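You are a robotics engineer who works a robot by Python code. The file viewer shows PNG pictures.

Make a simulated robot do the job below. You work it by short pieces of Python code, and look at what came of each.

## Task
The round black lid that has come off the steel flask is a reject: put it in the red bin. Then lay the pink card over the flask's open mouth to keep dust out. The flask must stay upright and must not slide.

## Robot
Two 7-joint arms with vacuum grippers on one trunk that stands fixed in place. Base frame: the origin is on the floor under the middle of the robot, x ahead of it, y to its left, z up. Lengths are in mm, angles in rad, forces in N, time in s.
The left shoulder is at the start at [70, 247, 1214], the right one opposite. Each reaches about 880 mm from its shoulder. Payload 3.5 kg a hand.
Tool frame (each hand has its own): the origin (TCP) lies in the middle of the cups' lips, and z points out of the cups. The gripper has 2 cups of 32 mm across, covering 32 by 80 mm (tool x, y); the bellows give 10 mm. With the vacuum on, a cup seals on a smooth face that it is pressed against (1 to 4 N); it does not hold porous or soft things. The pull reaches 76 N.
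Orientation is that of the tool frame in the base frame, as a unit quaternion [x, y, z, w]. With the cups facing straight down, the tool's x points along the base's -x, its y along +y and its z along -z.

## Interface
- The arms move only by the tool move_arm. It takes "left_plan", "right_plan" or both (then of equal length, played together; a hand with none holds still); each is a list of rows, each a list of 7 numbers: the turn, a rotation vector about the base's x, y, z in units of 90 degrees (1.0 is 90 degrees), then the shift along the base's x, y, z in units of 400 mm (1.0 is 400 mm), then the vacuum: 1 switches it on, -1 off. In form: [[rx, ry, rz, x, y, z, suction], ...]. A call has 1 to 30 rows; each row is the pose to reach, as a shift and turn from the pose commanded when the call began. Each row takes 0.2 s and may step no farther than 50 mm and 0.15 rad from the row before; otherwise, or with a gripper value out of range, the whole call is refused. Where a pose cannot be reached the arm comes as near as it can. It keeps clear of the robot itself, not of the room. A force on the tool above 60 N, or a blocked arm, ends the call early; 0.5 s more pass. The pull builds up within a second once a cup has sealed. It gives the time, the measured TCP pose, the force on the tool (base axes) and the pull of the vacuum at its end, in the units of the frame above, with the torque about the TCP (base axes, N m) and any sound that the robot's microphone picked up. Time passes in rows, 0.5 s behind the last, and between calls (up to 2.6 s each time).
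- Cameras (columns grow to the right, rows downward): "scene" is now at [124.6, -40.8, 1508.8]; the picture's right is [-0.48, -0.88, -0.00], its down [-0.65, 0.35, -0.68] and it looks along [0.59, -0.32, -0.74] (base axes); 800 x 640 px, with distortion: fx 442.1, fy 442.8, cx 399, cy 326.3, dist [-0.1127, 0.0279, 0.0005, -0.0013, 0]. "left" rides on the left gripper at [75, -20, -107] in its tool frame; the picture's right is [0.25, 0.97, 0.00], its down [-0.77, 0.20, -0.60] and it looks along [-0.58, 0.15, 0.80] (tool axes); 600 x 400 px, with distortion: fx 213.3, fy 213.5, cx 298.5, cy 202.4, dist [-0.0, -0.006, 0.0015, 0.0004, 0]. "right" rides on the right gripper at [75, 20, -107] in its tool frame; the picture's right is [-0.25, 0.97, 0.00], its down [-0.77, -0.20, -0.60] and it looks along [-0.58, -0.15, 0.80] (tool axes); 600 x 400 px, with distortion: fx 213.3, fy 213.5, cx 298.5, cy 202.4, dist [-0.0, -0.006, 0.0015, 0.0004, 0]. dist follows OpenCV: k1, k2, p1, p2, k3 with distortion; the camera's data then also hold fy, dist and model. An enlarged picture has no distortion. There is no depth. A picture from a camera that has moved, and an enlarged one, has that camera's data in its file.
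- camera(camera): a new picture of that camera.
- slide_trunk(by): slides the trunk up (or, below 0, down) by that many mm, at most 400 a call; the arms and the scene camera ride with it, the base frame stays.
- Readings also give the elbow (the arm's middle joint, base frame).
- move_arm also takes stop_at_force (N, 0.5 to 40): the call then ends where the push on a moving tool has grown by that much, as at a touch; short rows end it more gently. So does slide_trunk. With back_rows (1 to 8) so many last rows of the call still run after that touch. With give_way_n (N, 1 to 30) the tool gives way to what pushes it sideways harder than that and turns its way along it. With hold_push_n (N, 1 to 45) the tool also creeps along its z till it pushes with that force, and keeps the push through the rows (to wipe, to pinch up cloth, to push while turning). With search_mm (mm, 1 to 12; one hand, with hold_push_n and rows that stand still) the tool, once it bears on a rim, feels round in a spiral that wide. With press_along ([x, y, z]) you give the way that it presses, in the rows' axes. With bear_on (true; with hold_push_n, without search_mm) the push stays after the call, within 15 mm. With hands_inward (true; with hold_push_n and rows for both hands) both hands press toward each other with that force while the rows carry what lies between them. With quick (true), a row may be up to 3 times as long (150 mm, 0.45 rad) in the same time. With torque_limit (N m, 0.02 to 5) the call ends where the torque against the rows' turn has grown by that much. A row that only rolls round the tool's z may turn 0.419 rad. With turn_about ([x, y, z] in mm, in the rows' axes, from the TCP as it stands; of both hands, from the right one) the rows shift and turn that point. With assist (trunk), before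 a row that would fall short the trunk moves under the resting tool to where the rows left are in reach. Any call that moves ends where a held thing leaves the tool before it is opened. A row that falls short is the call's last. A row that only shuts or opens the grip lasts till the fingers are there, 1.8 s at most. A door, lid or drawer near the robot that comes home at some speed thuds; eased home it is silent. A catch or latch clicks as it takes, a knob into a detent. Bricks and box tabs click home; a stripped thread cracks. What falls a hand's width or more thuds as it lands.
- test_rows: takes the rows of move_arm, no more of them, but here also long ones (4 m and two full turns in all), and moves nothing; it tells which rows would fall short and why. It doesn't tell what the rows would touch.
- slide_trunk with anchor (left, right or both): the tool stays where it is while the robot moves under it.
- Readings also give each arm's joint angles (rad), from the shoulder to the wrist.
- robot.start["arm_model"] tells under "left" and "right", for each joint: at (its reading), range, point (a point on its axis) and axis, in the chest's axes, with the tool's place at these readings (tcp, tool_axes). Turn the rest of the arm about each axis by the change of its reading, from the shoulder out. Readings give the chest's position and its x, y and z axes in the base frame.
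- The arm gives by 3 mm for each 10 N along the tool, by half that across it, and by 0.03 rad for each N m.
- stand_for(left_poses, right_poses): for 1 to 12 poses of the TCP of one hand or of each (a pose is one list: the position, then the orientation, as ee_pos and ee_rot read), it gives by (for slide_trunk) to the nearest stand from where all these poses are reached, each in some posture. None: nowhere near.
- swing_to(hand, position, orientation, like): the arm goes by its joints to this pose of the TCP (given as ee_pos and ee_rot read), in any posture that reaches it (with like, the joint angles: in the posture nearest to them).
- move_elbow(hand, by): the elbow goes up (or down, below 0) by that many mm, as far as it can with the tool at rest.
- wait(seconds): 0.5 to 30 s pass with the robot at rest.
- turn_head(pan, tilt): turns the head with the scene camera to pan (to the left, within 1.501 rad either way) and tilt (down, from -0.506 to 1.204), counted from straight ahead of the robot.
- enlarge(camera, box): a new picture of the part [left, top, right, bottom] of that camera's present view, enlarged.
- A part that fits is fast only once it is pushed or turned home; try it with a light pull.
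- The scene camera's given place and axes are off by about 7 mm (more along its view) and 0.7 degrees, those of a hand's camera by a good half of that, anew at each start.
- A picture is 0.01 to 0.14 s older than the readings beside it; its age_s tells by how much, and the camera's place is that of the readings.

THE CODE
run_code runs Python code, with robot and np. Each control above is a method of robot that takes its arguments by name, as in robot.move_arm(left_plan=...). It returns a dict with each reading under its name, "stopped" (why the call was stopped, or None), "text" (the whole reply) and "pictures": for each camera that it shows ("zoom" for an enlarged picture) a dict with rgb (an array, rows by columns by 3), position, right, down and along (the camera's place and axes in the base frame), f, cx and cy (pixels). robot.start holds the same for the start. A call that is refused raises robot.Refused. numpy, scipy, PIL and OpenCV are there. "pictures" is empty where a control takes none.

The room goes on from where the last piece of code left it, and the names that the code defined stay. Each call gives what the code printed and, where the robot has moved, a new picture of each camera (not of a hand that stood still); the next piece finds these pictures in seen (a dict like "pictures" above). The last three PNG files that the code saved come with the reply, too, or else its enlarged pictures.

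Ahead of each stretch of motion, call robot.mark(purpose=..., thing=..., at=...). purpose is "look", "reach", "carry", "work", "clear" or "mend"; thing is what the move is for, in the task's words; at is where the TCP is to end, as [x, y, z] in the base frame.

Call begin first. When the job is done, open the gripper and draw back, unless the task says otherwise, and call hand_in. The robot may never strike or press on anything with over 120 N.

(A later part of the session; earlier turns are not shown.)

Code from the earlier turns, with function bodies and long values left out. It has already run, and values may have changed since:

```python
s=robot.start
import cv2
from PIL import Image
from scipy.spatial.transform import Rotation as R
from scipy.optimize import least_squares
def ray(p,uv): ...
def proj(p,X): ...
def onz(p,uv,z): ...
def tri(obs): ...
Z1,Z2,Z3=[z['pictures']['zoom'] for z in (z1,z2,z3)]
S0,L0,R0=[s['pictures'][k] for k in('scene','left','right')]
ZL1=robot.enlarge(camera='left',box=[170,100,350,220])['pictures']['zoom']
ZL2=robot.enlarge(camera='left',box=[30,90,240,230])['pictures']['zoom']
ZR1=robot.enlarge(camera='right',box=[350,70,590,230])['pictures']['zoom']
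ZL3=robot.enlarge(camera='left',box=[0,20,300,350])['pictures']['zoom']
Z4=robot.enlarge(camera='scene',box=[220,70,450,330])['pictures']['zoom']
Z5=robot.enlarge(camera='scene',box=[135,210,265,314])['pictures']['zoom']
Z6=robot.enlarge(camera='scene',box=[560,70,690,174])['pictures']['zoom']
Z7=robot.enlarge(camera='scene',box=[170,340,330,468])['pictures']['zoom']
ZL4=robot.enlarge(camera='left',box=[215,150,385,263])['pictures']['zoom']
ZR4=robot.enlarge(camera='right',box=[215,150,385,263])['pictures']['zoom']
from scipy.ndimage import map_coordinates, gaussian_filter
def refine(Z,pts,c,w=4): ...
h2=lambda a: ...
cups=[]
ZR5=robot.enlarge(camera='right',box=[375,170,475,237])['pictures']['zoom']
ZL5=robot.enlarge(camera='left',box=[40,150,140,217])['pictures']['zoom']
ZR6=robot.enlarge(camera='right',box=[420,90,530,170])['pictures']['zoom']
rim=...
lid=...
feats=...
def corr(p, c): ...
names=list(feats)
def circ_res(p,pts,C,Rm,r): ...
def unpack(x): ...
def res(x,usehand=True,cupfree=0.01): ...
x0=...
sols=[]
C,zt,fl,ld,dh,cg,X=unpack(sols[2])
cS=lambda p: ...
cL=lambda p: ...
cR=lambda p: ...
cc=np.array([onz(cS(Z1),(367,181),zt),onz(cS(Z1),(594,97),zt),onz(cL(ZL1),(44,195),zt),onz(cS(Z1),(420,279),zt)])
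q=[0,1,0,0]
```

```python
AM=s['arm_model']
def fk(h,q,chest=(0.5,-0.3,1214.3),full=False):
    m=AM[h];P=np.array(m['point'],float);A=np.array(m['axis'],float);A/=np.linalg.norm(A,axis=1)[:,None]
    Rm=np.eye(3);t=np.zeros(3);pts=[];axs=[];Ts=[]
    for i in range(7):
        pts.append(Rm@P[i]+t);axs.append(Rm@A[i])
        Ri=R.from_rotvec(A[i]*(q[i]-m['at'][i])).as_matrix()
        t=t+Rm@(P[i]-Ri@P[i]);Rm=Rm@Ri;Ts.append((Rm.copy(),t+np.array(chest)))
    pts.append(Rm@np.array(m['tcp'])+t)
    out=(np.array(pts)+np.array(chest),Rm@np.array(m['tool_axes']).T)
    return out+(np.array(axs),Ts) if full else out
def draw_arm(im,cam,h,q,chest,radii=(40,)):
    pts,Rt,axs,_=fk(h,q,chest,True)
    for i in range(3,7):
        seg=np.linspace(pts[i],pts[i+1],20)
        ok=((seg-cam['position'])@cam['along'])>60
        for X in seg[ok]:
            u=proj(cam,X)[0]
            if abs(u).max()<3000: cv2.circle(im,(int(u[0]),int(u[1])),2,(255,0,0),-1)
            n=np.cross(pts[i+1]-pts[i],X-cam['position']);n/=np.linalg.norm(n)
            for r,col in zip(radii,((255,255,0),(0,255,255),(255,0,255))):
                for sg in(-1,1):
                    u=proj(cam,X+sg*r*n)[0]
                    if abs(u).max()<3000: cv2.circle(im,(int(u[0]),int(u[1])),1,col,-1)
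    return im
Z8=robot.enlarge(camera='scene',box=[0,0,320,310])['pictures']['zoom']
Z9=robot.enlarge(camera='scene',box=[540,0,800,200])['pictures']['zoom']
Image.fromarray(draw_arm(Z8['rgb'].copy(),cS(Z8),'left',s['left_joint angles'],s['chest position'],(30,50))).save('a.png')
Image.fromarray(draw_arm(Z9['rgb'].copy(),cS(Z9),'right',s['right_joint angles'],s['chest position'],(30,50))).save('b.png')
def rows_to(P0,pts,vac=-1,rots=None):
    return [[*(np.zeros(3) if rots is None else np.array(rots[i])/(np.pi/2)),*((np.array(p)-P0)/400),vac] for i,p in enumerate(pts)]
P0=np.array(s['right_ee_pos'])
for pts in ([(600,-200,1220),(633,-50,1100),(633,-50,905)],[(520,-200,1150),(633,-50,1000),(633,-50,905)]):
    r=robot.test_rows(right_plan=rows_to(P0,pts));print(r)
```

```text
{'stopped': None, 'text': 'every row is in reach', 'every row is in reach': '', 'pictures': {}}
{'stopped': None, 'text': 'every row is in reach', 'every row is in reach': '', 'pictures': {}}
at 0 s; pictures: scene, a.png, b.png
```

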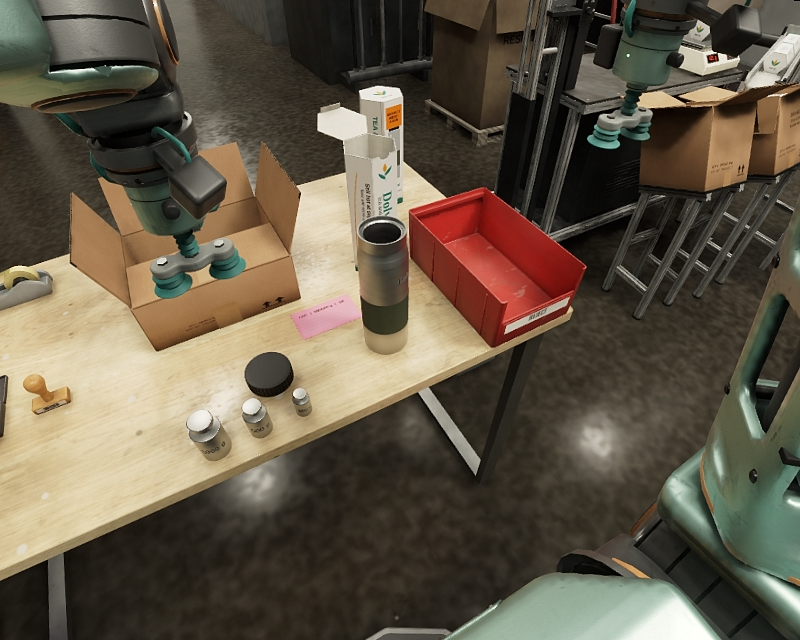

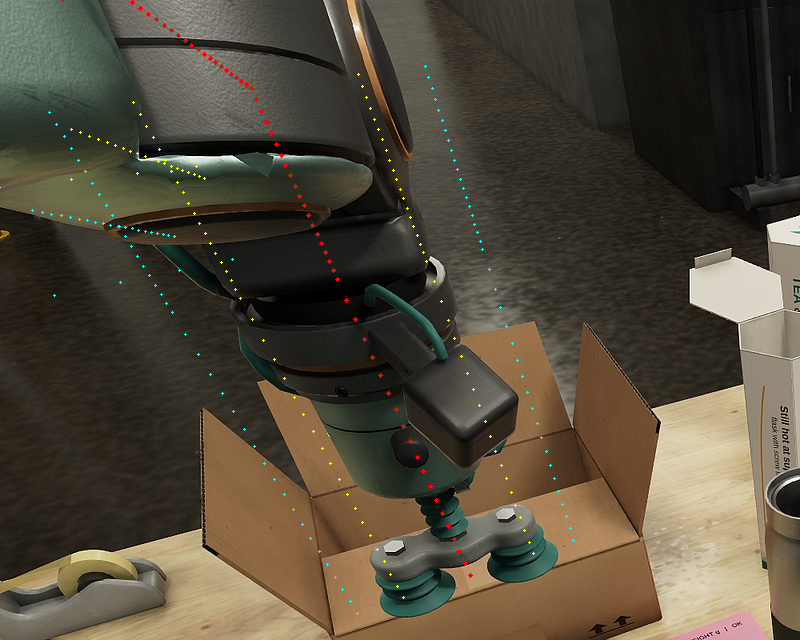

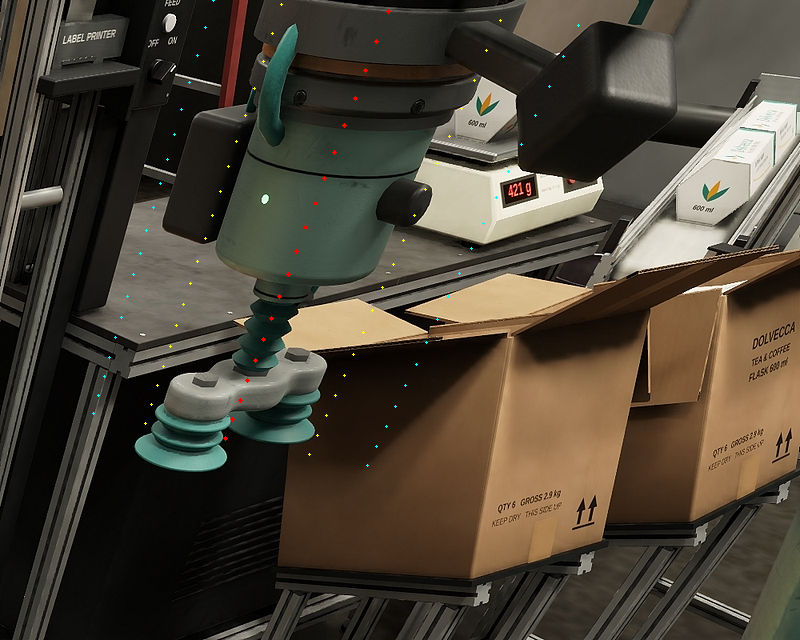

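```python
RD=R.from_quat([0,1,0,0]).as_matrix()
def ik(h,P,Rt,q0,chest,fix=None,wreg=0.3):
    lo,hi=np.array(AM[h]['range']).T
    def f(q):
        pts,Rq=fk(h,q,chest)
        r=[*(pts[-1]-P),*(300*R.from_matrix(Rq@Rt.T).as_rotvec()),*(wreg*(q-q0))]
        if fix: r.append(300*(q[fix[0]]-fix[1]))
        return np.array(r)
    so=least_squares(f,np.clip(q0,lo+1e-3,hi-1e-3),bounds=(lo,hi))
    return so.x,np.linalg.norm(so.fun[:6])
FL=np.array([617,-273.2]);FLZ=1129.3
def dflask(X,r=41):
    X=np.atleast_2d(X);dr=np.linalg.norm(X[:,:2]-FL,axis=1)-r;dz=X[:,2]-FLZ
    return np.where((dr>0)&(dz>0),np.hypot(dr,dz),np.maximum(dr,dz))
def axis_clear(pts):
    return [round(float(dflask(np.linspace(pts[i],pts[i+1],30)).min())) for i in (3,4,5)]
q0=np.array(s['right_joint angles'])
for P in ([729,-197,879],[715,-178,879]):
  for cz in (1114,1164,1214,1264,1300):
    print('P',P,'chest',cz)
    for q3 in (-1.2,-.8,-.4,0,.4,.8,1.2,1.5):
        q,e=ik('right',np.array(P,float),RD,np.array([1.8,0,q3,.8,0,-1,0]),(0.5,-.3,cz),(2,q3))
        pts,_=fk('right',q,(0.5,-.3,cz))
        print('  ',q.round(2),round(e,1),'elbow',pts[3].round(),'J5',pts[4].round(),axis_clear(pts))
```

```text
662. -204. 1108.] [25, 42, 95]
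   [ 1.65 -0.08  0.4   0.43  0.86 -1.05 -0.68] 2.6 elbow [ 427. -206. 1162.] J5 [ 674. -155. 1108.] [63, 86, 92]
   [ 1.63 -0.03  0.79  0.4   1.21 -0.72 -1.01] 19.9 elbow [ 428. -214. 1162.] J5 [ 676. -157. 1127.] [60, 74, 74]
   [ 1.58  0.    1.19  0.3   1.4  -0.35 -1.23] 29.0 elbow [ 428. -219. 1156.] J5 [ 682. -176. 1142.] [47, 66, 66]
   [ 1.55  0.01  1.5   0.22  1.46 -0.06 -1.35] 32.5 elbow [ 428. -220. 1154.] J5 [ 685. -196. 1147.] [35, 62, 63]
P [729, -197, 879] chest 1214
   [ 1.5  -0.15 -1.19  0.29 -1.31 -0.34  1.36] 31.6 elbow [ 426. -222. 1178.] J5 [ 682. -224. 1144.] [24, 43, 65]
   [ 1.54 -0.12 -0.79  0.36 -1.14 -0.69  1.14] 22.4 elbow [ 427. -228. 1180.] J5 [ 679. -242. 1129.] [8, 29, 74]
   [ 1.54 -0.06 -0.4   0.37 -0.8  -1.01  0.8 ] 5.7 elbow [ 427. -236. 1175.] J5 [ 676. -244. 1110.] [-6, 25, 89]
   [ 1.66 -0.08  0.    0.63 -0.01 -1.03  0.09] 0.0 elbow [ 428. -220. 1215.] J5 [ 663. -203. 1109.] [26, 43, 95]
   [ 1.55 -0.08  0.4   0.38  0.8  -1.   -0.64] 5.8 elbow [ 425. -205. 1178.] J5 [ 669. -159. 1111.] [61, 82, 88]
   [ 1.54 -0.03  0.79  0.37  1.14 -0.68 -0.98] 22.5 elbow [ 426. -213. 1182.] J5 [ 673. -160. 1130.] [60, 72, 72]
   [ 1.5   0.    1.19  0.29  1.32 -0.33 -1.22] 31.7 elbow [ 426. -218. 1178.] J5 [ 679. -178. 1144.] [50, 63, 63]
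   [ 1.47  0.01  1.5   0.21  1.38 -0.04 -1.36] 35.2 elbow [ 426. -219. 1176.] J5 [ 681. -198. 1149.] [39, 59, 61]
P [729, -197, 879] chest 1264
   [ 1.42 -0.15 -1.19  0.27 -1.22 -0.32  1.34] 37.0 elbow [ 422. -224. 1199.] J5 [ 675. -223. 1147.] [29, 40, 61]
   [ 1.45 -0.11 -0.79  0.33 -1.04 -0.66  1.09] 27.7 elbow [ 423. -229. 1200.] J5 [ 672. -239. 1133.] [11, 23, 69]
   [ 1.45 -0.06 -0.39  0.32 -0.71 -0.97  0.74] 11.6 elbow [ 421. -236. 1191.] J5 [ 667. -240. 1114.] [-3, 19, 84]
   [ 1.49 -0.08  0.    0.42  0.01 -1.07  0.06] 0.0 elbow [ 423. -220. 1203.] J5 [ 661. -201. 1107.] [27, 43, 95]
   [ 1.46 -0.08  0.39  0.34  0.72 -0.95 -0.6 ] 12.4 elbow [ 420. -206. 1195.] J5 [ 662. -164. 1115.] [59, 74, 82]
   [ 1.46 -0.03  0.79  0.34  1.05 -0.65 -0.95] 28.2 elbow [ 422. -212. 1201.] J5 [ 666. -164. 1134.] [60, 66, 66]
   [ 1.42 -0.    1.19  0.27  1.23 -0.3  -1.2 ] 37.3 elbow [ 422. -217. 1199.] J5 [ 672. -181. 1147.] [52, 58, 58]
   [ 1.39  0.01  1.5   0.21  1.29 -0.03 -1.36] 40.8 elbow [ 422. -219. 1199.] J5 [ 675. -200. 1151.] [43, 53, 56]
P [729, -197, 879] chest 1300
   [ 1.36 -0.14 -1.19  0.26 -1.16 -0.31  1.33] 42.9 elbow [ 418. -225. 1215.] J5 [ 667. -222. 1149.] [31, 36, 56]
   [ 1.39 -0.11 -0.79  0.31 -0.98 -0.64  1.06] 33.5 elbow [ 418. -230. 1215.] J5 [ 664. -237. 1136.] [13, 19, 65]
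   [ 1.38 -0.06 -0.39  0.29 -0.64 -0.94  0.69] 18.1 elbow [ 416. -236. 1204.] J5 [ 658. -236. 1117.] [-1, 15, 78]
   [ 1.32 -0.08 -0.    0.18  0.04 -1.13  0.04] 5.2 elbow [ 408. -220. 1182.] J5 [ 653. -200. 1103.] [29, 40, 89]
   [ 1.39 -0.08  0.39  0.31  0.66 -0.92 -0.57] 19.3 elbow [ 415. -207. 1208.] J5 [ 654. -168. 1119.] [57, 68, 75]
   [ 1.39 -0.04  0.79  0.32  0.99 -0.62 -0.93] 34.3 elbow [ 417. -212. 1216.] J5 [ 659. -168. 1137.] [61, 61, 61]
   [ 1.36 -0.    1.19  0.26  1.17 -0.28 -1.19] 43.3 elbow [ 418. -217. 1216.] J5 [ 665. -183. 1150.] [54, 53, 53]
   [ 1.34  0.01  1.5   0.2   1.23 -0.02 -1.37] 46.6 elbow [ 418. -219. 1215.] J5 [ 668. -201. 1154.] [45, 48, 51]
P [715, -178, 879] chest 1114
   [ 1.67 -0.22 -1.19  0.41 -1.47 -0.36  1.38] 21.4 elbow [ 424. -195. 1139.] J5 [ 682. -206. 1139.] [30, 54, 79]
   [ 1.71 -0.15 -0.8   0.41 -1.33 -0.73  1.26] 12.5 elbow [ 426. -214. 1142.] J5 [ 683. -228. 1126.] [8, 39, 85]
   [ 1.83 -0.15 -0.4   0.68 -0.86 -1.    0.81] 0.0 elbow [ 421. -206. 1176.] J5 [ 670. -225. 1111.] [11, 31, 96]
   [ 1.93 -0.11  0.    0.89 -0.08 -1.04  0.16] 0.0 elbow [ 413. -209. 1211.] J5 [ 649. -189. 1108.] [40, 49, 96]
   [ 1.85 -0.05  0.4   0.74  0.74 -1.   -0.49] 0.0 elbow [ 420. -216. 1186.] J5 [ 657. -147. 1111.] [69, 89, 96]
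   [ 1.72 -0.05  0.8   0.44  1.31 -0.76 -1.02] 11.5 elbow [ 425. -205. 1144.] J5 [ 673. -135. 1124.] [77, 85, 85]
   [ 1.67  0.01  1.19  0.4   1.47 -0.38 -1.17] 20.7 elbow [ 427. -220. 1139.] J5 [ 677. -156. 1139.] [59, 77, 77]
   [ 1.62  0.1   1.47  0.51  1.47 -0.1  -1.16] 34.8 elbow [ 429. -253. 1130.] J5 [ 676. -181. 1134.] [31, 68, 71]
P [715, -178, 879] chest 1164
   [ 1.58 -0.18 -1.2   0.3  -1.42 -0.35  1.42] 20.0 elbow [ 427. -210. 1156.] J5 [ 685. -206. 1142.] [30, 56, 79]
   [ 1.62 -0.15 -0.8   0.39 -1.25 -0.71  1.22] 11.4 elbow [ 428. -215. 1162.] J5 [ 683. -226. 1127.] [11, 40, 86]
   [ 1.74 -0.15 -0.4   0.66 -0.77 -0.95  0.75] 0.0 elbow [ 425. -204. 1196.] J5 [ 669. -221. 1114.] [15, 33, 96]
   [ 1.84 -0.11  0.    0.85 -0.05 -0.99  0.15] 0.0 elbow [ 421. -208. 1227.] J5 [ 651. -188. 1112.] [41, 51, 96]
   [ 1.76 -0.05  0.4   0.7   0.7  -0.95 -0.47] 0.0 elbow [ 426. -216. 1202.] J5 [ 659. -149. 1114.] [68, 88, 96]
   [ 1.63 -0.06  0.8   0.41  1.24 -0.72 -0.99] 10.9 elbow [ 426. -204. 1163.] J5 [ 673. -137. 1127.] [76, 85, 85]
   [ 1.58 -0.03  1.2   0.3   1.42 -0.35 -1.2 ] 19.9 elbow [ 427. -208. 1156.] J5 [ 679. -157. 1142.] [63, 78, 78]
   [ 1.55 -0.01  1.5   0.25  1.47 -0.06 -1.31] 23.9 elbow [ 427. -213. 1153.] J5 [ 683. -178. 1144.] [48, 75, 75]
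P [715, -178, 879] chest 1214
   [ 1.5  -0.18 -1.2   0.29 -1.33 -0.34  1.4 ] 22.5 elbow [ 425. -212. 1177.] J5 [ 681. -206. 1143.] [34, 54, 77]
   [ 1.54 -0.15 -0.8   0.36 -1.16 -0.69  1.18] 13.4 elbow [ 426. -217. 1181.] J5 [ 679. -224. 1129.] [15, 38, 84]
   [ 1.62 -0.14 -0.4   0.56 -0.73 -0.93  0.74] 0.0 elbow [ 427. -210. 1204.] J5 [ 669. -220. 1115.] [15, 33, 96]
   [ 1.72 -0.11  0.    0.76 -0.03 -0.96  0.13] 0.0 elbow [ 426. -208. 1236.] J5 [ 652. -186. 1114.] [43, 53, 96]
   [ 1.63 -0.07  0.4   0.58  0.7  -0.93 -0.5 ] 0.0 elbow [ 427. -209. 1207.] J5 [ 660. -148. 1115.] [70, 90, 96]
   [ 1.54 -0.06  0.8   0.37  1.16 -0.68 -0.96] 13.5 elbow [ 425. -202. 1182.] J5 [ 670. -141. 1130.] [77, 83, 83]
   [ 1.5  -0.03  1.2   0.29  1.34 -0.33 -1.19] 22.6 elbow [ 425. -207. 1178.] J5 [ 676. -159. 1144.] [65, 75, 75]
   [ 1.47 -0.02  1.5   0.21  1.4  -0.04 -1.33] 26.1 elbow [ 425. -208. 1176.] J5 [ 680. -179. 1148.] [53, 72, 73]
P [715, -178, 879] chest 1264
   [ 1.42 -0.18 -1.19  0.27 -1.24 -0.33  1.38] 27.9 elbow [ 421. -213. 1199.] J5 [ 674. -205. 1146.] [37, 51, 73]
   [ 1.45 -0.14 -0.79  0.33 -1.06 -0.67  1.13] 18.6 elbow [ 422. -219. 1200.] J5 [ 671. -222. 1132.] [18, 33, 81]
   [ 1.45 -0.09 -0.4   0.32 -0.73 -0.98  0.79] 2.4 elbow [ 421. -226. 1192.] J5 [ 666. -224. 1113.] [8, 29, 94]
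   [ 1.58 -0.11  0.    0.62 -0.   -0.96  0.11] 0.0 elbow [ 426. -209. 1236.] J5 [ 652. -185. 1114.] [44, 54, 96]
   [ 1.46 -0.11  0.4   0.35  0.75 -0.95 -0.59] 3.6 elbow [ 419. -195. 1196.] J5 [ 658. -144. 1114.] [77, 89, 92]
   [ 1.46 -0.06  0.79  0.34  1.07 -0.64 -0.93] 19.3 elbow [ 421. -202. 1202.] J5 [ 663. -145. 1133.] [77, 78, 78]
   [ 1.42 -0.03  1.2   0.27  1.25 -0.3  -1.18] 28.3 elbow [ 421. -207. 1199.] J5 [ 669. -162. 1147.] [67, 71, 71]
   [ 1.39 -0.02  1.5   0.21  1.31 -0.02 -1.33] 31.7 elbow [ 421. -208. 1198.] J5 [ 673. -181. 1151.] [55, 67, 69]
P [715, -178, 879] chest 1300
   [ 1.36 -0.17 -1.19  0.27 -1.17 -0.32  1.36] 33.7 elbow [ 417. -214. 1215.] J5 [ 666. -204. 1148.] [40, 47, 69]
   [ 1.39 -0.14 -0.79  0.31 -0.99 -0.65  1.1 ] 24.3 elbow [ 418. -220. 1214.] J5 [ 663. -221. 1134.] [20, 29, 76]
   [ 1.38 -0.09 -0.4   0.29 -0.66 -0.95  0.74] 8.8 elbow [ 415. -226. 1204.] J5 [ 657. -220. 1115.] [11, 26, 89]
   [ 1.44 -0.11  0.    0.43  0.03 -1.01  0.08] 0.0 elbow [ 418. -209. 1222.] J5 [ 650. -183. 1111.] [45, 55, 96]
   [ 1.39 -0.11  0.39  0.32  0.69 -0.91 -0.55] 10.5 elbow [ 413. -196. 1209.] J5 [ 650. -149. 1118.] [75, 83, 86]
   [ 1.39 -0.06  0.79  0.32  1.01 -0.61 -0.91] 25.4 elbow [ 416. -202. 1216.] J5 [ 655. -149. 1136.] [77, 73, 73]
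   [ 1.36 -0.03  1.19  0.26  1.19 -0.28 -1.17] 34.3 elbow [ 416. -207. 1215.] J5 [ 662. -165. 1149.] [68, 66, 66]
   [ 1.33 -0.02  1.5   0.2   1.25 -0.01 -1.34] 37.6 elbow [ 417. -209. 1214.] J5 [ 666. -183. 1153.] [56, 62, 64]
at 0 s; pictures: none, as the robot has not moved
```

```python
from scipy.interpolate import BSpline
def path(ctrl,vmax=44,acc=14,endslow=True):
    ctrl=np.array(ctrl,float);n=len(ctrl);k=min(3,n-1) if n>3 else n-1
    t=np.r_[np.zeros(k),np.linspace(0,1,n-k+1),np.ones(k)]
    X=BSpline(t,ctrl,k)(np.linspace(0,1,2000))
    S=np.r_[0,np.cumsum(np.linalg.norm(np.diff(X,axis=0),axis=1))];L=S[-1]
    for N in range(1,80):
        i=np.arange(N);v=np.minimum(vmax,np.minimum(acc*(i+.7),acc*(N-i-.4) if endslow else 1e9))
        if v.sum()>=L:break
    sN=np.cumsum(v)*L/v.sum()
    return np.stack([np.interp(sN,S,X[:,j]) for j in range(3)],1)
def skel(h,q,chest):
    pts,Rt=fk(h,q,chest)
    out=[]
    for i,r in((2,55),(3,50),(4,48),(5,45)):
        out+=[[*p,r] for p in np.linspace(pts[i],pts[i+1],10)]
    out+=[[*(pts[7]+Rt@[0,0,-z]),40] for z in (60,90,120)]
    out+=[[*(pts[7]+Rt@[0,y,-14]),21] for y in (-24,0,24)]
    out.append([*(pts[7]+Rt@[78,20 if h=='right' else -20,-115]),28])
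    return np.array(out)
def check(pts,q,chest,ql,Rt=RD):
    Ls=skel('left',ql,chest)
    for P in pts:
        q,e=ik('right',P,Rt,q,chest)
        k=skel('right',q,chest)
        dl=(np.linalg.norm(k[:,None,:3]-Ls[None,:,:3],axis=2)-k[:,None,3]-Ls[None,:,3]).min()
        df=(dflask(k[:,:3])-k[:,3]).min()
        print(P.round(),q.round(2),'err %.1f left %.0f flask %.0f'%(e,dl,df))
    return q
p1=path([P0,(410,-370,1190),(480,-185,1040),(590,-85,1010),(634,-50,1000),(634,-50,960)])
qq=check(p1,q0,s['chest position'],s['left_joint angles'])
print(robot.test_rows(right_plan=rows_to(P0,p1))['text'])
```

```text
[ 399. -440. 1318.] [ 2.95 -0.1  -0.85  1.75 -0.72 -1.26 -0.14] err 0.0 left 228 flask 278
[ 401. -429. 1299.] [ 2.93 -0.13 -0.85  1.82 -0.71 -1.19 -0.15] err 0.0 left 214 flask 260
[ 405. -410. 1269.] [ 2.9  -0.18 -0.83  1.9  -0.7  -1.1  -0.16] err 0.0 left 194 flask 231
[ 411. -387. 1236.] [ 2.86 -0.22 -0.79  1.98 -0.69 -1.   -0.15] err 0.0 left 173 flask 199
[ 418. -362. 1204.] [ 2.83 -0.26 -0.73  2.05 -0.68 -0.9  -0.11] err 0.0 left 153 flask 169
[ 427. -335. 1174.] [ 2.79 -0.29 -0.67  2.09 -0.67 -0.82 -0.06] err 0.0 left 133 flask 143
[ 438. -307. 1146.] [ 2.74 -0.33 -0.59  2.11 -0.67 -0.73  0.01] err 0.0 left 112 flask 121
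[ 450. -277. 1120.] [ 2.7  -0.36 -0.52  2.11 -0.67 -0.67  0.08] err 0.0 left 92 flask 96
[ 464. -247. 1096.] [ 2.65 -0.39 -0.44  2.08 -0.66 -0.61  0.17] err 0.0 left 73 flask 77
[ 480. -216. 1074.] [ 2.6  -0.4  -0.35  2.03 -0.63 -0.58  0.26] err 0.0 left 59 flask 68
[ 499. -185. 1054.] [ 2.55 -0.4  -0.26  1.96 -0.57 -0.57  0.33] err 0.0 left 40 flask 66
[ 521. -155. 1037.] [ 2.49 -0.4  -0.18  1.86 -0.52 -0.58  0.4 ] err 0.0 left 22 flask 71
[ 547. -126. 1024.] [ 2.42 -0.4  -0.13  1.73 -0.49 -0.62  0.47] err 0.0 left 7 flask 80
[ 576.  -99. 1014.] [ 2.34 -0.4  -0.11  1.58 -0.46 -0.69  0.53] err 0.0 left -2 flask 94
[ 607.  -72. 1005.] [ 2.24 -0.4  -0.08  1.4  -0.44 -0.77  0.58] err 0.0 left -4 flask 115
[628. -54. 988.] [ 2.14 -0.39 -0.08  1.26 -0.41 -0.82  0.6 ] err 0.0 left -8 flask 130
[634. -50. 968.] [ 2.09 -0.4  -0.08  1.21 -0.39 -0.81  0.6 ] err 0.0 left -13 flask 123
[634. -50. 960.] [ 2.07 -0.4  -0.09  1.21 -0.39 -0.8   0.6 ] err 0.0 left -14 flask 120
every row is in reach
at 0 s; pictures: scene
```

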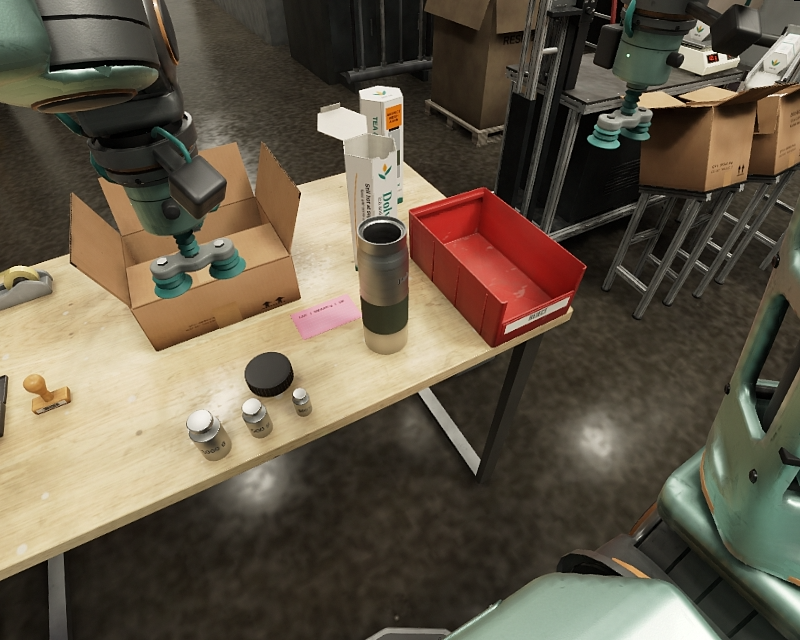

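```python
PL0=np.array(s['left_ee_pos']);N=len(p1)
w=np.clip(np.arange(1,N+1)/11,0,1);w=w*w*(3-2*w)
PL1=np.array([480,120,1267.2])
pl=PL0+w[:,None]*(PL1-PL0);rl=[[0,0,-0.6*a] for a in w]
ql,e=ik('left',PL1,R.from_rotvec([0,0,-.6]).as_matrix()@RD,np.array(s['left_joint angles']),s['chest position'])
print(ql,e)
check(p1[-6:],qq,s['chest position'],ql)
t=robot.test_rows(right_plan=rows_to(P0,p1),left_plan=rows_to(PL0,pl,-1,rl))['text'];print(t)
if 'every row is in reach' in t:
    robot.mark(purpose='reach',thing='round black lid',at=[634,-50,904])
    r=robot.move_arm(right_plan=rows_to(P0,p1),left_plan=rows_to(PL0,pl,-1,rl))
    print(r['text'])
```

```text
[ 2.857  0.067  0.538  1.723  0.515 -1.155 -0.571] 0.000325824325788311
[ 547. -126. 1024.] [ 2.42 -0.39 -0.12  1.73 -0.47 -0.63  0.46] err 0.0 left 153 flask 80
[ 576.  -99. 1014.] [ 2.34 -0.39 -0.09  1.58 -0.45 -0.69  0.52] err 0.0 left 150 flask 94
[ 607.  -72. 1005.] [ 2.24 -0.39 -0.07  1.4  -0.42 -0.77  0.57] err 0.0 left 137 flask 115
[628. -54. 988.] [ 2.15 -0.39 -0.07  1.26 -0.39 -0.82  0.59] err 0.0 left 129 flask 130
[634. -50. 968.] [ 2.09 -0.39 -0.07  1.21 -0.38 -0.81  0.59] err 0.0 left 126 flask 123
[634. -50. 960.] [ 2.07 -0.4  -0.08  1.21 -0.37 -0.81  0.59] err 0.0 left 126 flask 120
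every row is in reach
clock: 4.0
left_ee_pos: [478.7, 119.3, 1268.3]
left_ee_rot: [0.296, 0.955, -0.003, 0.002]
left_wrist_force: [-0.2, -0.2, 0.5]
left_wrist_torque: [0.0, -0.04, 0.0]
left_pull: 0.1
left_joint angles: [2.864, 0.066, 0.534, 1.724, 0.499, -1.157, -0.56]
left_elbow: [195.4, 253.6, 1550.5]
right_ee_pos: [633.2, -49.7, 959.7]
right_ee_rot: [0.001, 1.0, 0.0, -0.002]
right_wrist_force: [-0.2, 0.0, 0.1]
right_wrist_torque: [-0.03, 0.02, -0.02]
right_pull: 0.1
right_joint angles: [2.082, -0.312, 0.124, 1.229, -0.061, -0.827, 0.379]
right_elbow: [380.3, -133.0, 1351.2]
left joints allow a turn about the tool's z of: [3.142, -4.014]
right joints allow a turn about the tool's z of: [3.665, -0.524]
trunk travel left (down, up): [-710.0, 130.0]
chest position: [0.4, -0.1, 1214.1]
chest axes: [[1.0, 0.0, -0.0001], [0.0, 1.0, 0.0], [0.0001, 0.0, 1.0]]
head pan, tilt: [-0.499, 0.829]
at 4 s; pictures: scene, right, left
```

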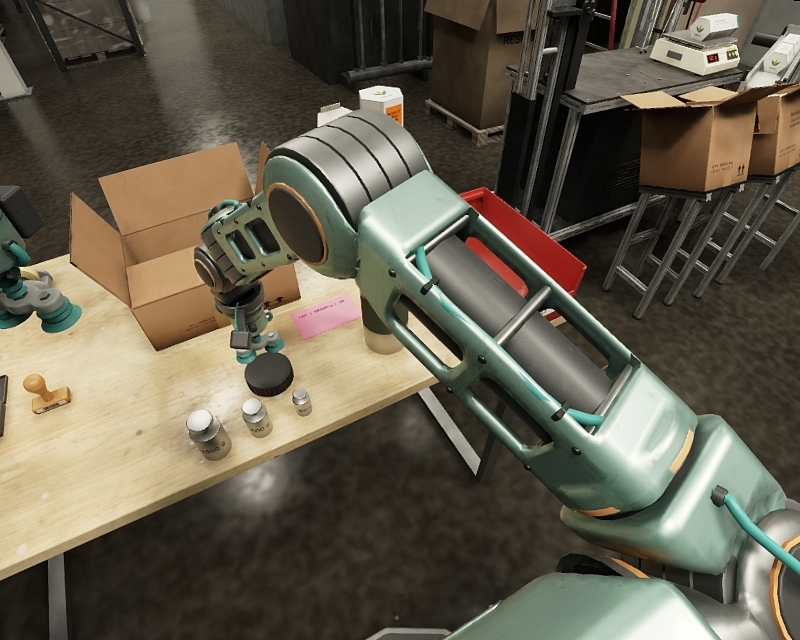

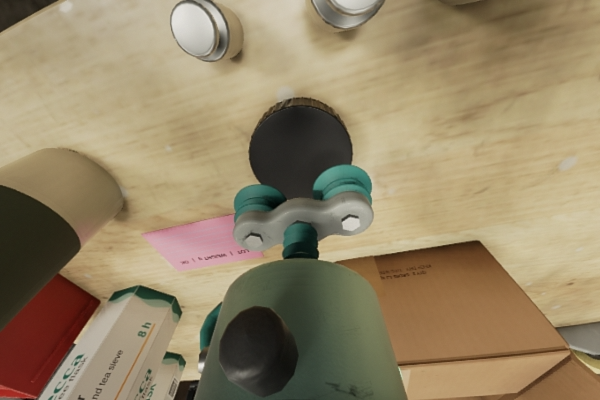

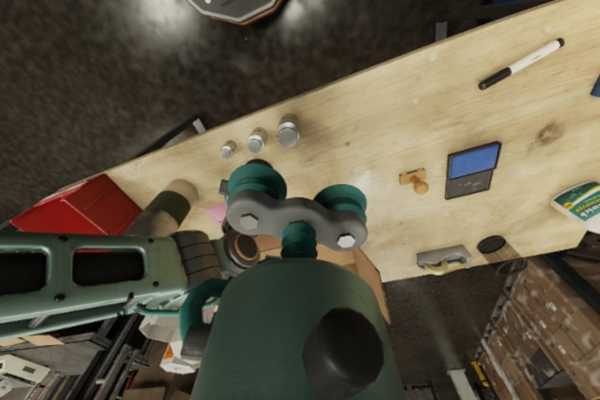

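```python
r1=r;S1,L1,R1=[seen[k] for k in('scene','left','right')]
def circle(c,rad,n=60):
    a=np.linspace(0,2*np.pi,n);return np.array(c)+rad*np.stack([np.cos(a),np.sin(a),0*a],1)
def over(Z,cam,sets,name,sc=2):
    im=np.array(Image.fromarray(Z['rgb']).resize((int(Z['rgb'].shape[1]*sc),int(Z['rgb'].shape[0]*sc)),Image.LANCZOS))
    for pts,col in sets:
        for u in proj(cam,pts):
            u=(u+.5)*sc-.5
            if abs(u).max()<5000: cv2.circle(im,(int(round(u[0])),int(round(u[1]))),1,col,-1)
    Image.fromarray(im).save(name)
poly=lambda c:np.concatenate([np.linspace(c[i-1],c[i],15) for i in range(len(c))])
ZR7=robot.enlarge(camera='right',box=[110,80,400,280])['pictures']['zoom']
over(ZR7,cR(ZR7),[(circle(ld[:3],ld[3]),(255,255,0)),(poly(cc),(0,0,255))],'a.png')
ZL6=robot.enlarge(camera='left',box=[40,170,280,330])['pictures']['zoom']
Image.fromarray(draw_arm(ZL6['rgb'].copy(),cL(ZL6),'right',r['right_joint angles'],r['chest position'],(30,50))).resize((1200,792),Image.LANCZOS).save('b.png')
Z10=robot.enlarge(camera='scene',box=[150,180,350,400])['pictures']['zoom']
im=draw_arm(Z10['rgb'].copy(),cS(Z10),'right',r['right_joint angles'],r['chest position'],(30,50))
P=np.array(r['right_ee_pos'])
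over({'rgb':im},cS(Z10),[(circle(P+[0,y,0],16,30),(255,255,255)) for y in(-24,24)],'c.png',1.5)
print(fk('right',r['right_joint angles'],r['chest position'])[0])
```

```text
[[  70.3   -174.1   1214.2  ]
 [  70.294 -246.6   1214.203]
 [ 159.217 -213.708 1264.181]
 [ 380.873 -133.241 1353.082]
 [ 580.806  -70.769 1202.599]
 [ 633.896  -49.691 1149.93 ]
 [ 633.805  -49.696 1094.93 ]
 [ 633.612  -49.786  959.93 ]]
at 4 s; pictures: a.png, b.png, c.png
```

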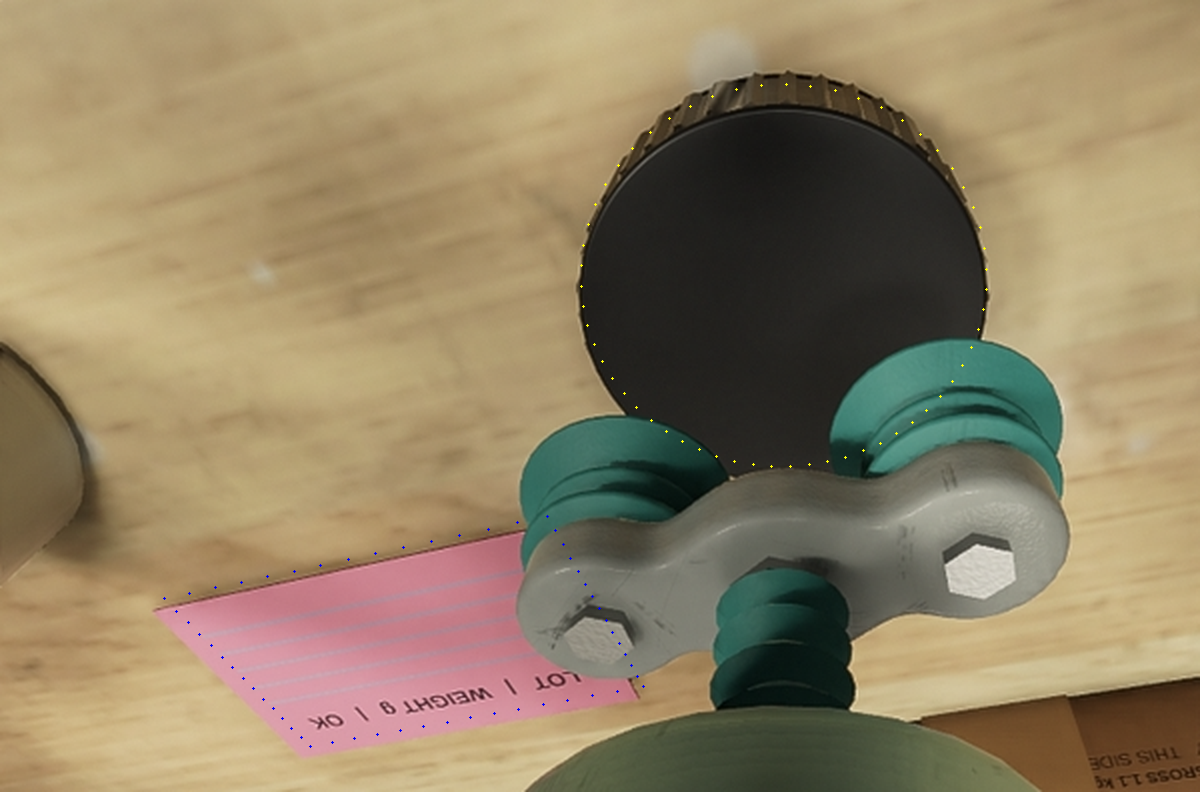

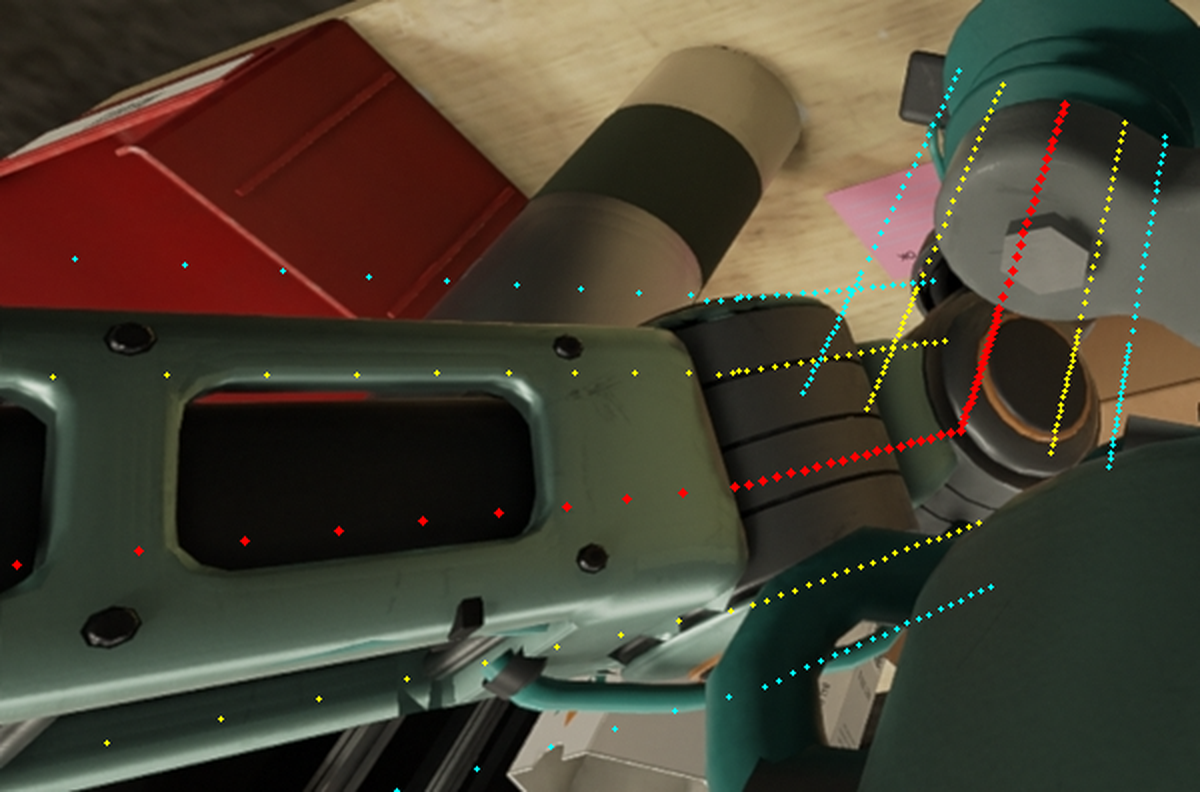

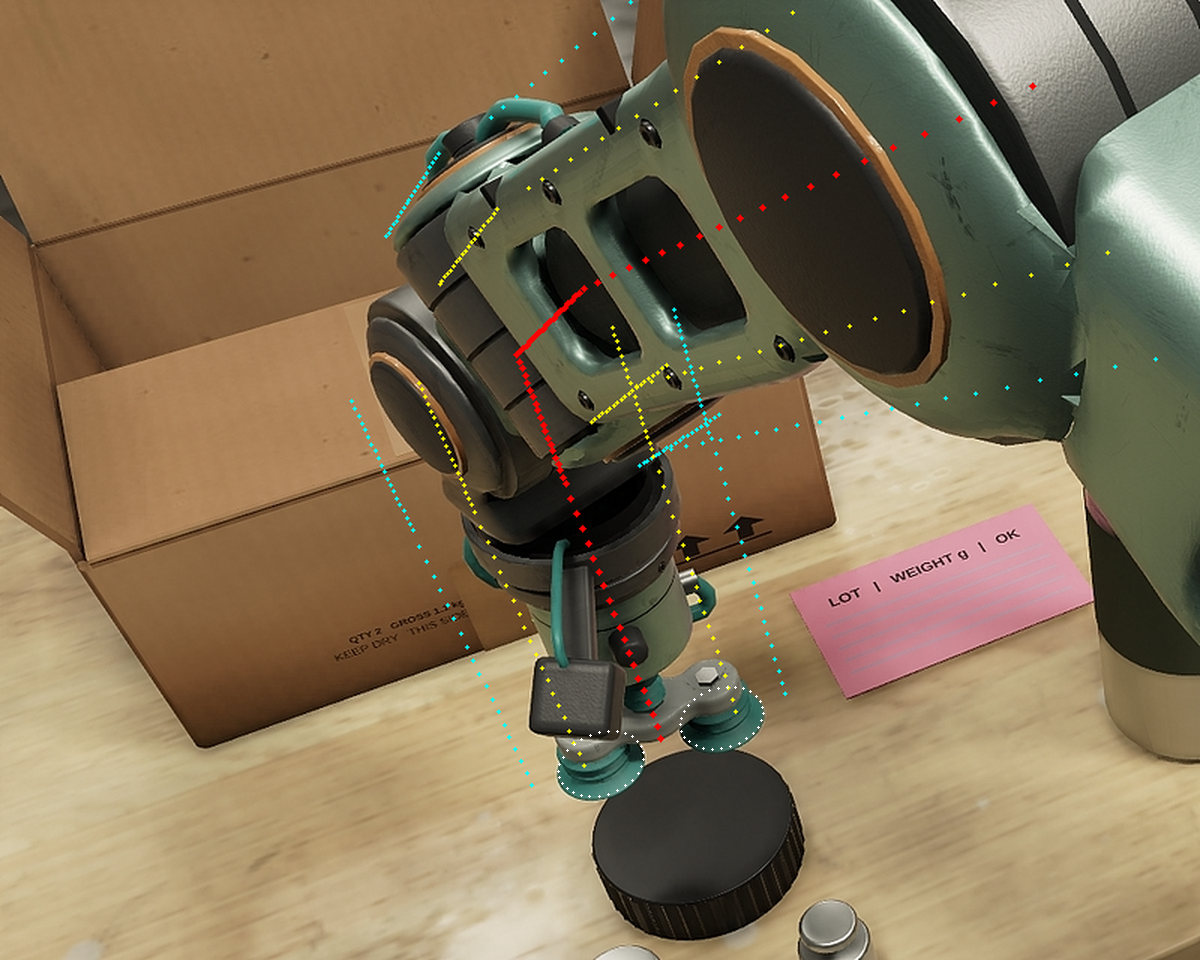

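```python
h15=lambda a:(np.array(a,float)+.5)/1.5-.5
Rm=R.from_quat(r1['right_ee_rot']).as_matrix();print((R1['position']-r1['right_ee_pos'])@Rm)
ST={0:s,1:r1}
CU=[(k,Z,h,y,pts,0) for k,Z,h,y,pts in cups]
CU+=[('S',Z10,'right',24,h15([(557,772),(570,793),(595,800),(625,790),(643,765)]),1),('S',Z10,'right',-24,h15([(680,730),(692,746),(715,751),(745,741),(763,714)]),1)]
for Z in (ZR7,ZL6,Z10,R1,L1,S1): Z['st']=1
lid.append(('R',ZR7,h2([(582,290),(591,228),(627,168),(690,124),(780,106),(870,123),(935,166),(974,230),(985,290),(981,335),(592,350),(620,403),(730,476)])))
feats['spot'][1].append(('R',ZR7,h2((262,271))))
feats['cardFR'][1].append(('R',ZR7,h2((304,758))))
feats['cardNR']=(True,[('R',ZR7,h2((156,609))),('L',ZL1,(44,195)),('L',ZL6,h2((825,194)))])
feats['cardFL']=(True,[('R',ZR7,h2((638,698))),('S',Z1,(367,181))])
feats['spot2']=(True,[('R',ZR7,h2((1137,442))),('R',ZR6,h2((786,645))),('S',Z7,(263,139))])
extra=[]
def solve(init=None):
    spec={'S':np.zeros(6),'L':np.zeros(6),'R':np.zeros(6),'zt':np.array([879.]),'fl':np.array([617,-273,1129,37.4]),'ld':np.array([635,-50,904,40.3]),'cg':np.zeros(3)}
    for i in ST:
        for h in('left','right'): spec[(h,i)]=np.zeros(3)
        for k in 'LR': spec[(k,i)]=np.zeros(6)
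    for n in feats: spec[n]=tri([(Z,uv) for k,Z,uv in feats[n][1]])[0]
    if init: spec.update({k:v for k,v in init.items() if k in spec})
    keys=list(spec);idx=np.cumsum([0]+[len(spec[k]) for k in keys])
    un=lambda x:{k:x[idx[i]:idx[i+1]] for i,k in enumerate(keys)}
    def f(x):
        V=un(x);r=[]
        cam=lambda k,Z:corr(Z,V[k]+(V[(k,Z.get('st',0))] if k!='S' else 0))
        for k,sp,sa in(('S',7,.012),('L',4,.007),('R',4,.007)):
            r+=list(V[k][:3]/np.array([sp,sp,sp*2.5]))+list(V[k][3:]/sa)
        for i in ST:
            for h in('left','right'): r+=list(V[(h,i)]/.8)
            for k in 'LR': r+=list(V[(k,i)]/np.array([.4,.4,.4,.001,.001,.001]))
        r+=list(V['cg']/1.)
        for k,Z,h,y,pts,i in CU:
            P=np.array(ST[i][h+'_ee_pos'])+V[(h,i)];Rm=R.from_quat(ST[i][h+'_ee_rot']).as_matrix();cg=V['cg']
            r+=list(circ_res(cam(k,Z),pts,P+Rm@[0,y+np.sign(y)*cg[1],cg[2]],Rm,16+cg[0])/(.0007 if k=='S' else .003))
        for obs,c in((rim,V['fl']),(lid,V['ld'])):
            for k,Z,pts in obs: r+=list(circ_res(cam(k,Z),pts,c[:3],np.eye(3),c[3])/max(.0007,1./Z['f']))
        for n,(t,obs) in feats.items():
            if t:r.append((V[n][2]-V['zt'][0])/.3)
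            for k,Z,uv in obs:
                r+=list((proj(cam(k,Z),V[n])[0]-uv)/Z['f']/(.003 if n.startswith('bin') else max(.001,1./Z['f'])))
        for g in extra:r+=list(g(V))
        return np.array(r)
    so=least_squares(f,np.concatenate([spec[k] for k in keys]),x_scale='jac',loss='soft_l1',f_scale=2,max_nfev=25)
    V=un(so.x);print('cost',so.cost,len(so.fun))
    for k,v in V.items():print(k,v)
    return V
V=solve()
```

```text
[  74.266   19.352 -106.604]
cost 39.67922055905176 306
S [ -6.03   -0.409 -10.966  -0.001  -0.002   0.006]
L [-0.272 -1.031 11.066 -0.002 -0.005 -0.006]
R [-0.386 -0.603  8.338  0.001 -0.007 -0.   ]
zt [879.743]
fl [ 617.226 -273.45  1129.384   37.548]
ld [635.566 -50.112 904.653  40.36 ]
cg [ 0.532 -0.006 -0.166]
('left', 0) [0.092 0.118 0.133]
('right', 0) [-0.393  0.153 -0.302]
('L', 0) [ 0.054 -0.141  0.046  0.     0.     0.   ]
('R', 0) [ 0.013  0.356  0.019 -0.001 -0.001  0.   ]
('left', 1) [ 0. -0.  0.]
('right', 1) [ 0.408 -0.122  0.273]
('L', 1) [-0.057  0.131 -0.031 -0.001 -0.    -0.   ]
('R', 1) [-0.017 -0.364 -0.006  0.001  0.    -0.   ]
spot [ 605.913 -163.852  879.613]
cardNL [ 690.421 -132.83   879.812]
cardFR [ 767.757 -260.198  879.809]
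knot [634.42  182.695 879.75 ]
w200 [544.768 -79.33  928.104]
w500 [544.907  -5.322 946.39 ]
w1000 [544.845  69.488 964.859]
binFR [ 494.591 -625.985 1004.806]
binBL [ 811.55  -432.583 1003.484]
binBR [ 814.407 -631.034 1000.2  ]
cardNR [ 691.149 -260.548  879.769]
cardFL [ 767.328 -133.688  879.765]
spot2 [704.038  26.487 879.681]
at 4 s; pictures: none, as the robot has not moved
```

```python
def row(d,vac,rot=(0,0,0)): return [*(np.array(rot)/(np.pi/2)),*(np.array(d)/400),vac]
robot.mark(purpose='reach',thing='round black lid',at=[635.6,-50.1,903])
rows=[row((2,-.3,-25),-1),row((2,-.3,-48),1)]+[row((2,-.3,-z),1) for z in np.arange(51,64,2.)]
r=robot.move_arm(right_plan=rows,stop_at_force=4)
print(r['text'])
```

```text
clock: 6.9
left_ee_pos: [478.6, 119.3, 1268.3]
left_ee_rot: [0.296, 0.955, -0.003, 0.002]
left_wrist_force: [0.0, -0.1, 0.2]
left_wrist_torque: [-0.02, -0.03, 0.0]
left_pull: 0.0
left_joint angles: [2.862, 0.066, 0.534, 1.724, 0.499, -1.157, -0.56]
left_elbow: [195.4, 253.6, 1550.5]
right_ee_pos: [635.7, -49.9, 908.6]
right_ee_rot: [0.0, 1.0, 0.0, -0.001]
right_wrist_force: [0.0, -0.9, 0.3]
right_wrist_torque: [0.01, 0.01, 0.01]
right_pull: 75.5
right_joint angles: [1.97, -0.321, 0.098, 1.176, -0.045, -0.771, 0.367]
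right_elbow: [392.3, -133.0, 1316.3]
right joints allow a turn about the tool's z of: [3.665, -0.698]
trunk travel left (down, up): [-709.0, 131.0]
chest position: [0.3, -0.1, 1214.0]
chest axes: [[1.0, 0.0, 0.0], [0.0, 1.0, 0.0], [0.0, 0.0, 1.0]]
head pan, tilt: [-0.499, 0.829]
stopped in row 4 (right hand): the force on the tool changed by as much as was asked; the commanded pose now lies on the row's line, as far along as the tool got
at 7 s; pictures: scene, right
```

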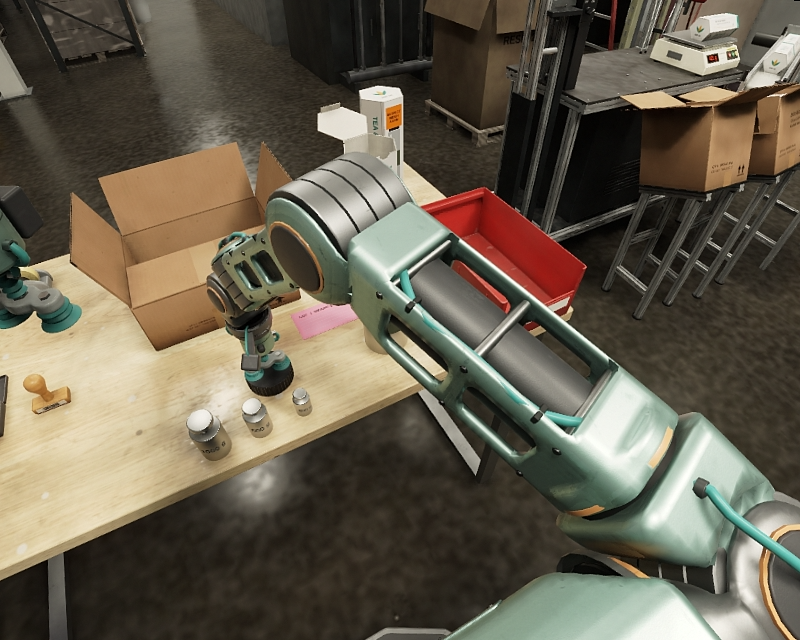

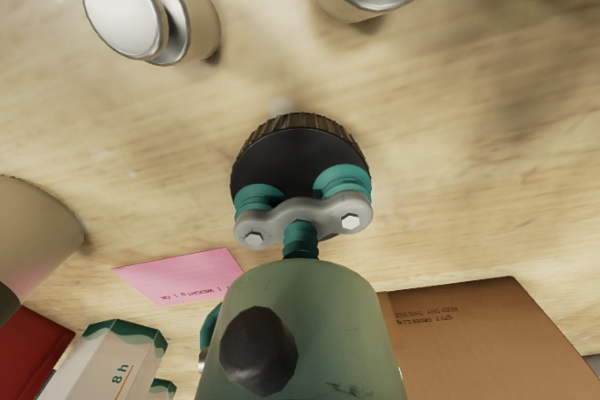

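```python
r2=r;ST[2]=r
ZR8=robot.enlarge(camera='right',box=[90,100,400,310])['pictures']['zoom'];ZR8['st']=2
cS=lambda p:corr(p,V['S']);cL=lambda p:corr(p,V['L']);cR=lambda p:corr(p,V['R'])
cc=np.array([V[k] for k in('cardFL','cardFR','cardNR','cardNL')])
over(ZR8,cR(ZR8),[(circle(V['ld'][:3],V['ld'][3]),(255,255,0)),(circle(V['ld'][:3]+[0,0,4],V['ld'][3]),(255,0,0)),(poly(cc),(0,0,255))],'a.png')
Z11=robot.enlarge(camera='scene',box=[205,305,335,409])['pictures']['zoom'];Z11['st']=2
over(Z11,cS(Z11),[(circle(V['ld'][:3],V['ld'][3]),(255,255,0))],'b.png',1.5)
P2=np.array(r['right_ee_pos'])
p2=path([P2,P2+[0,0,70],(590,-85,1050),(480,-200,1085),(475,-350,1090),(560,-510,1095),(620,-531,1050),(620,-531,990),(620,-531,930)])
check(p2,np.array(r['right_joint angles']),r['chest position'],r['left_joint angles'])
print(len(p2),robot.test_rows(right_plan=rows_to(P2,p2,1))['text'])
```

```text
[636. -50. 918.] [ 1.99 -0.32  0.1   1.19 -0.05 -0.78  0.37] err 0.0 left 134 flask 119
[634. -51. 940.] [ 2.04 -0.31  0.11  1.22 -0.05 -0.8   0.37] err 0.0 left 131 flask 123
[627. -57. 975.] [ 2.14 -0.3   0.13  1.29 -0.07 -0.82  0.37] err 0.0 left 131 flask 129
[ 609.  -72. 1010.] [ 2.25 -0.27  0.14  1.41 -0.08 -0.81  0.36] err 0.0 left 137 flask 116
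[ 585.  -93. 1036.] [ 2.37 -0.24  0.14  1.55 -0.1  -0.79  0.35] err 0.0 left 150 flask 97
[ 558. -120. 1055.] [ 2.47 -0.21  0.12  1.69 -0.12 -0.75  0.31] err 0.0 left 168 flask 80
[ 532. -150. 1067.] [ 2.55 -0.18  0.09  1.82 -0.13 -0.71  0.26] err 0.0 left 190 flask 69
[ 509. -184. 1076.] [ 2.62 -0.15  0.04  1.92 -0.14 -0.68  0.19] err 0.0 left 218 flask 60
[ 492. -221. 1082.] [ 2.66 -0.11 -0.04  2.   -0.15 -0.66  0.11] err 0.0 left 250 flask 56
[ 483. -262. 1086.] [ 2.68 -0.07 -0.12  2.03 -0.15 -0.65  0.01] err 0.0 left 274 flask 55
[ 482. -304. 1088.] [ 2.68 -0.02 -0.21  2.02 -0.15 -0.66 -0.09] err 0.0 left 294 flask 59
[ 488. -345. 1090.] [ 2.65  0.03 -0.3   1.97 -0.15 -0.69 -0.18] err 0.0 left 310 flask 68
[ 501. -385. 1091.] [ 2.61  0.08 -0.36  1.88 -0.15 -0.73 -0.25] err 0.0 left 326 flask 82
[ 517. -424. 1091.] [ 2.56  0.14 -0.41  1.77 -0.16 -0.78 -0.31] err 0.0 left 343 flask 99
[ 537. -460. 1090.] [ 2.5   0.2  -0.44  1.63 -0.17 -0.84 -0.34] err 0.0 left 360 flask 120
[ 562. -494. 1085.] [ 2.42  0.26 -0.45  1.47 -0.18 -0.91 -0.36] err 0.0 left 377 flask 142
[ 591. -519. 1069.] [ 2.31  0.32 -0.42  1.29 -0.19 -0.97 -0.36] err 0.0 left 393 flask 161
[ 613. -528. 1035.] [ 2.19  0.36 -0.37  1.16 -0.19 -0.98 -0.35] err 0.0 left 404 flask 169
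[ 619. -531.  994.] [ 2.1   0.38 -0.34  1.11 -0.19 -0.94 -0.34] err 0.0 left 407 flask 171
[ 620. -531.  959.] [ 2.03  0.4  -0.32  1.09 -0.19 -0.89 -0.34] err 0.0 left 407 flask 163
[ 620. -531.  938.] [ 1.98  0.4  -0.3   1.07 -0.19 -0.87 -0.34] err 0.0 left 407 flask 156
[ 620. -531.  930.] [ 1.96  0.41 -0.3   1.06 -0.19 -0.86 -0.34] err 0.0 left 407 flask 154
22 every row is in reach
at 7 s; pictures: scene, a.png, b.png
```

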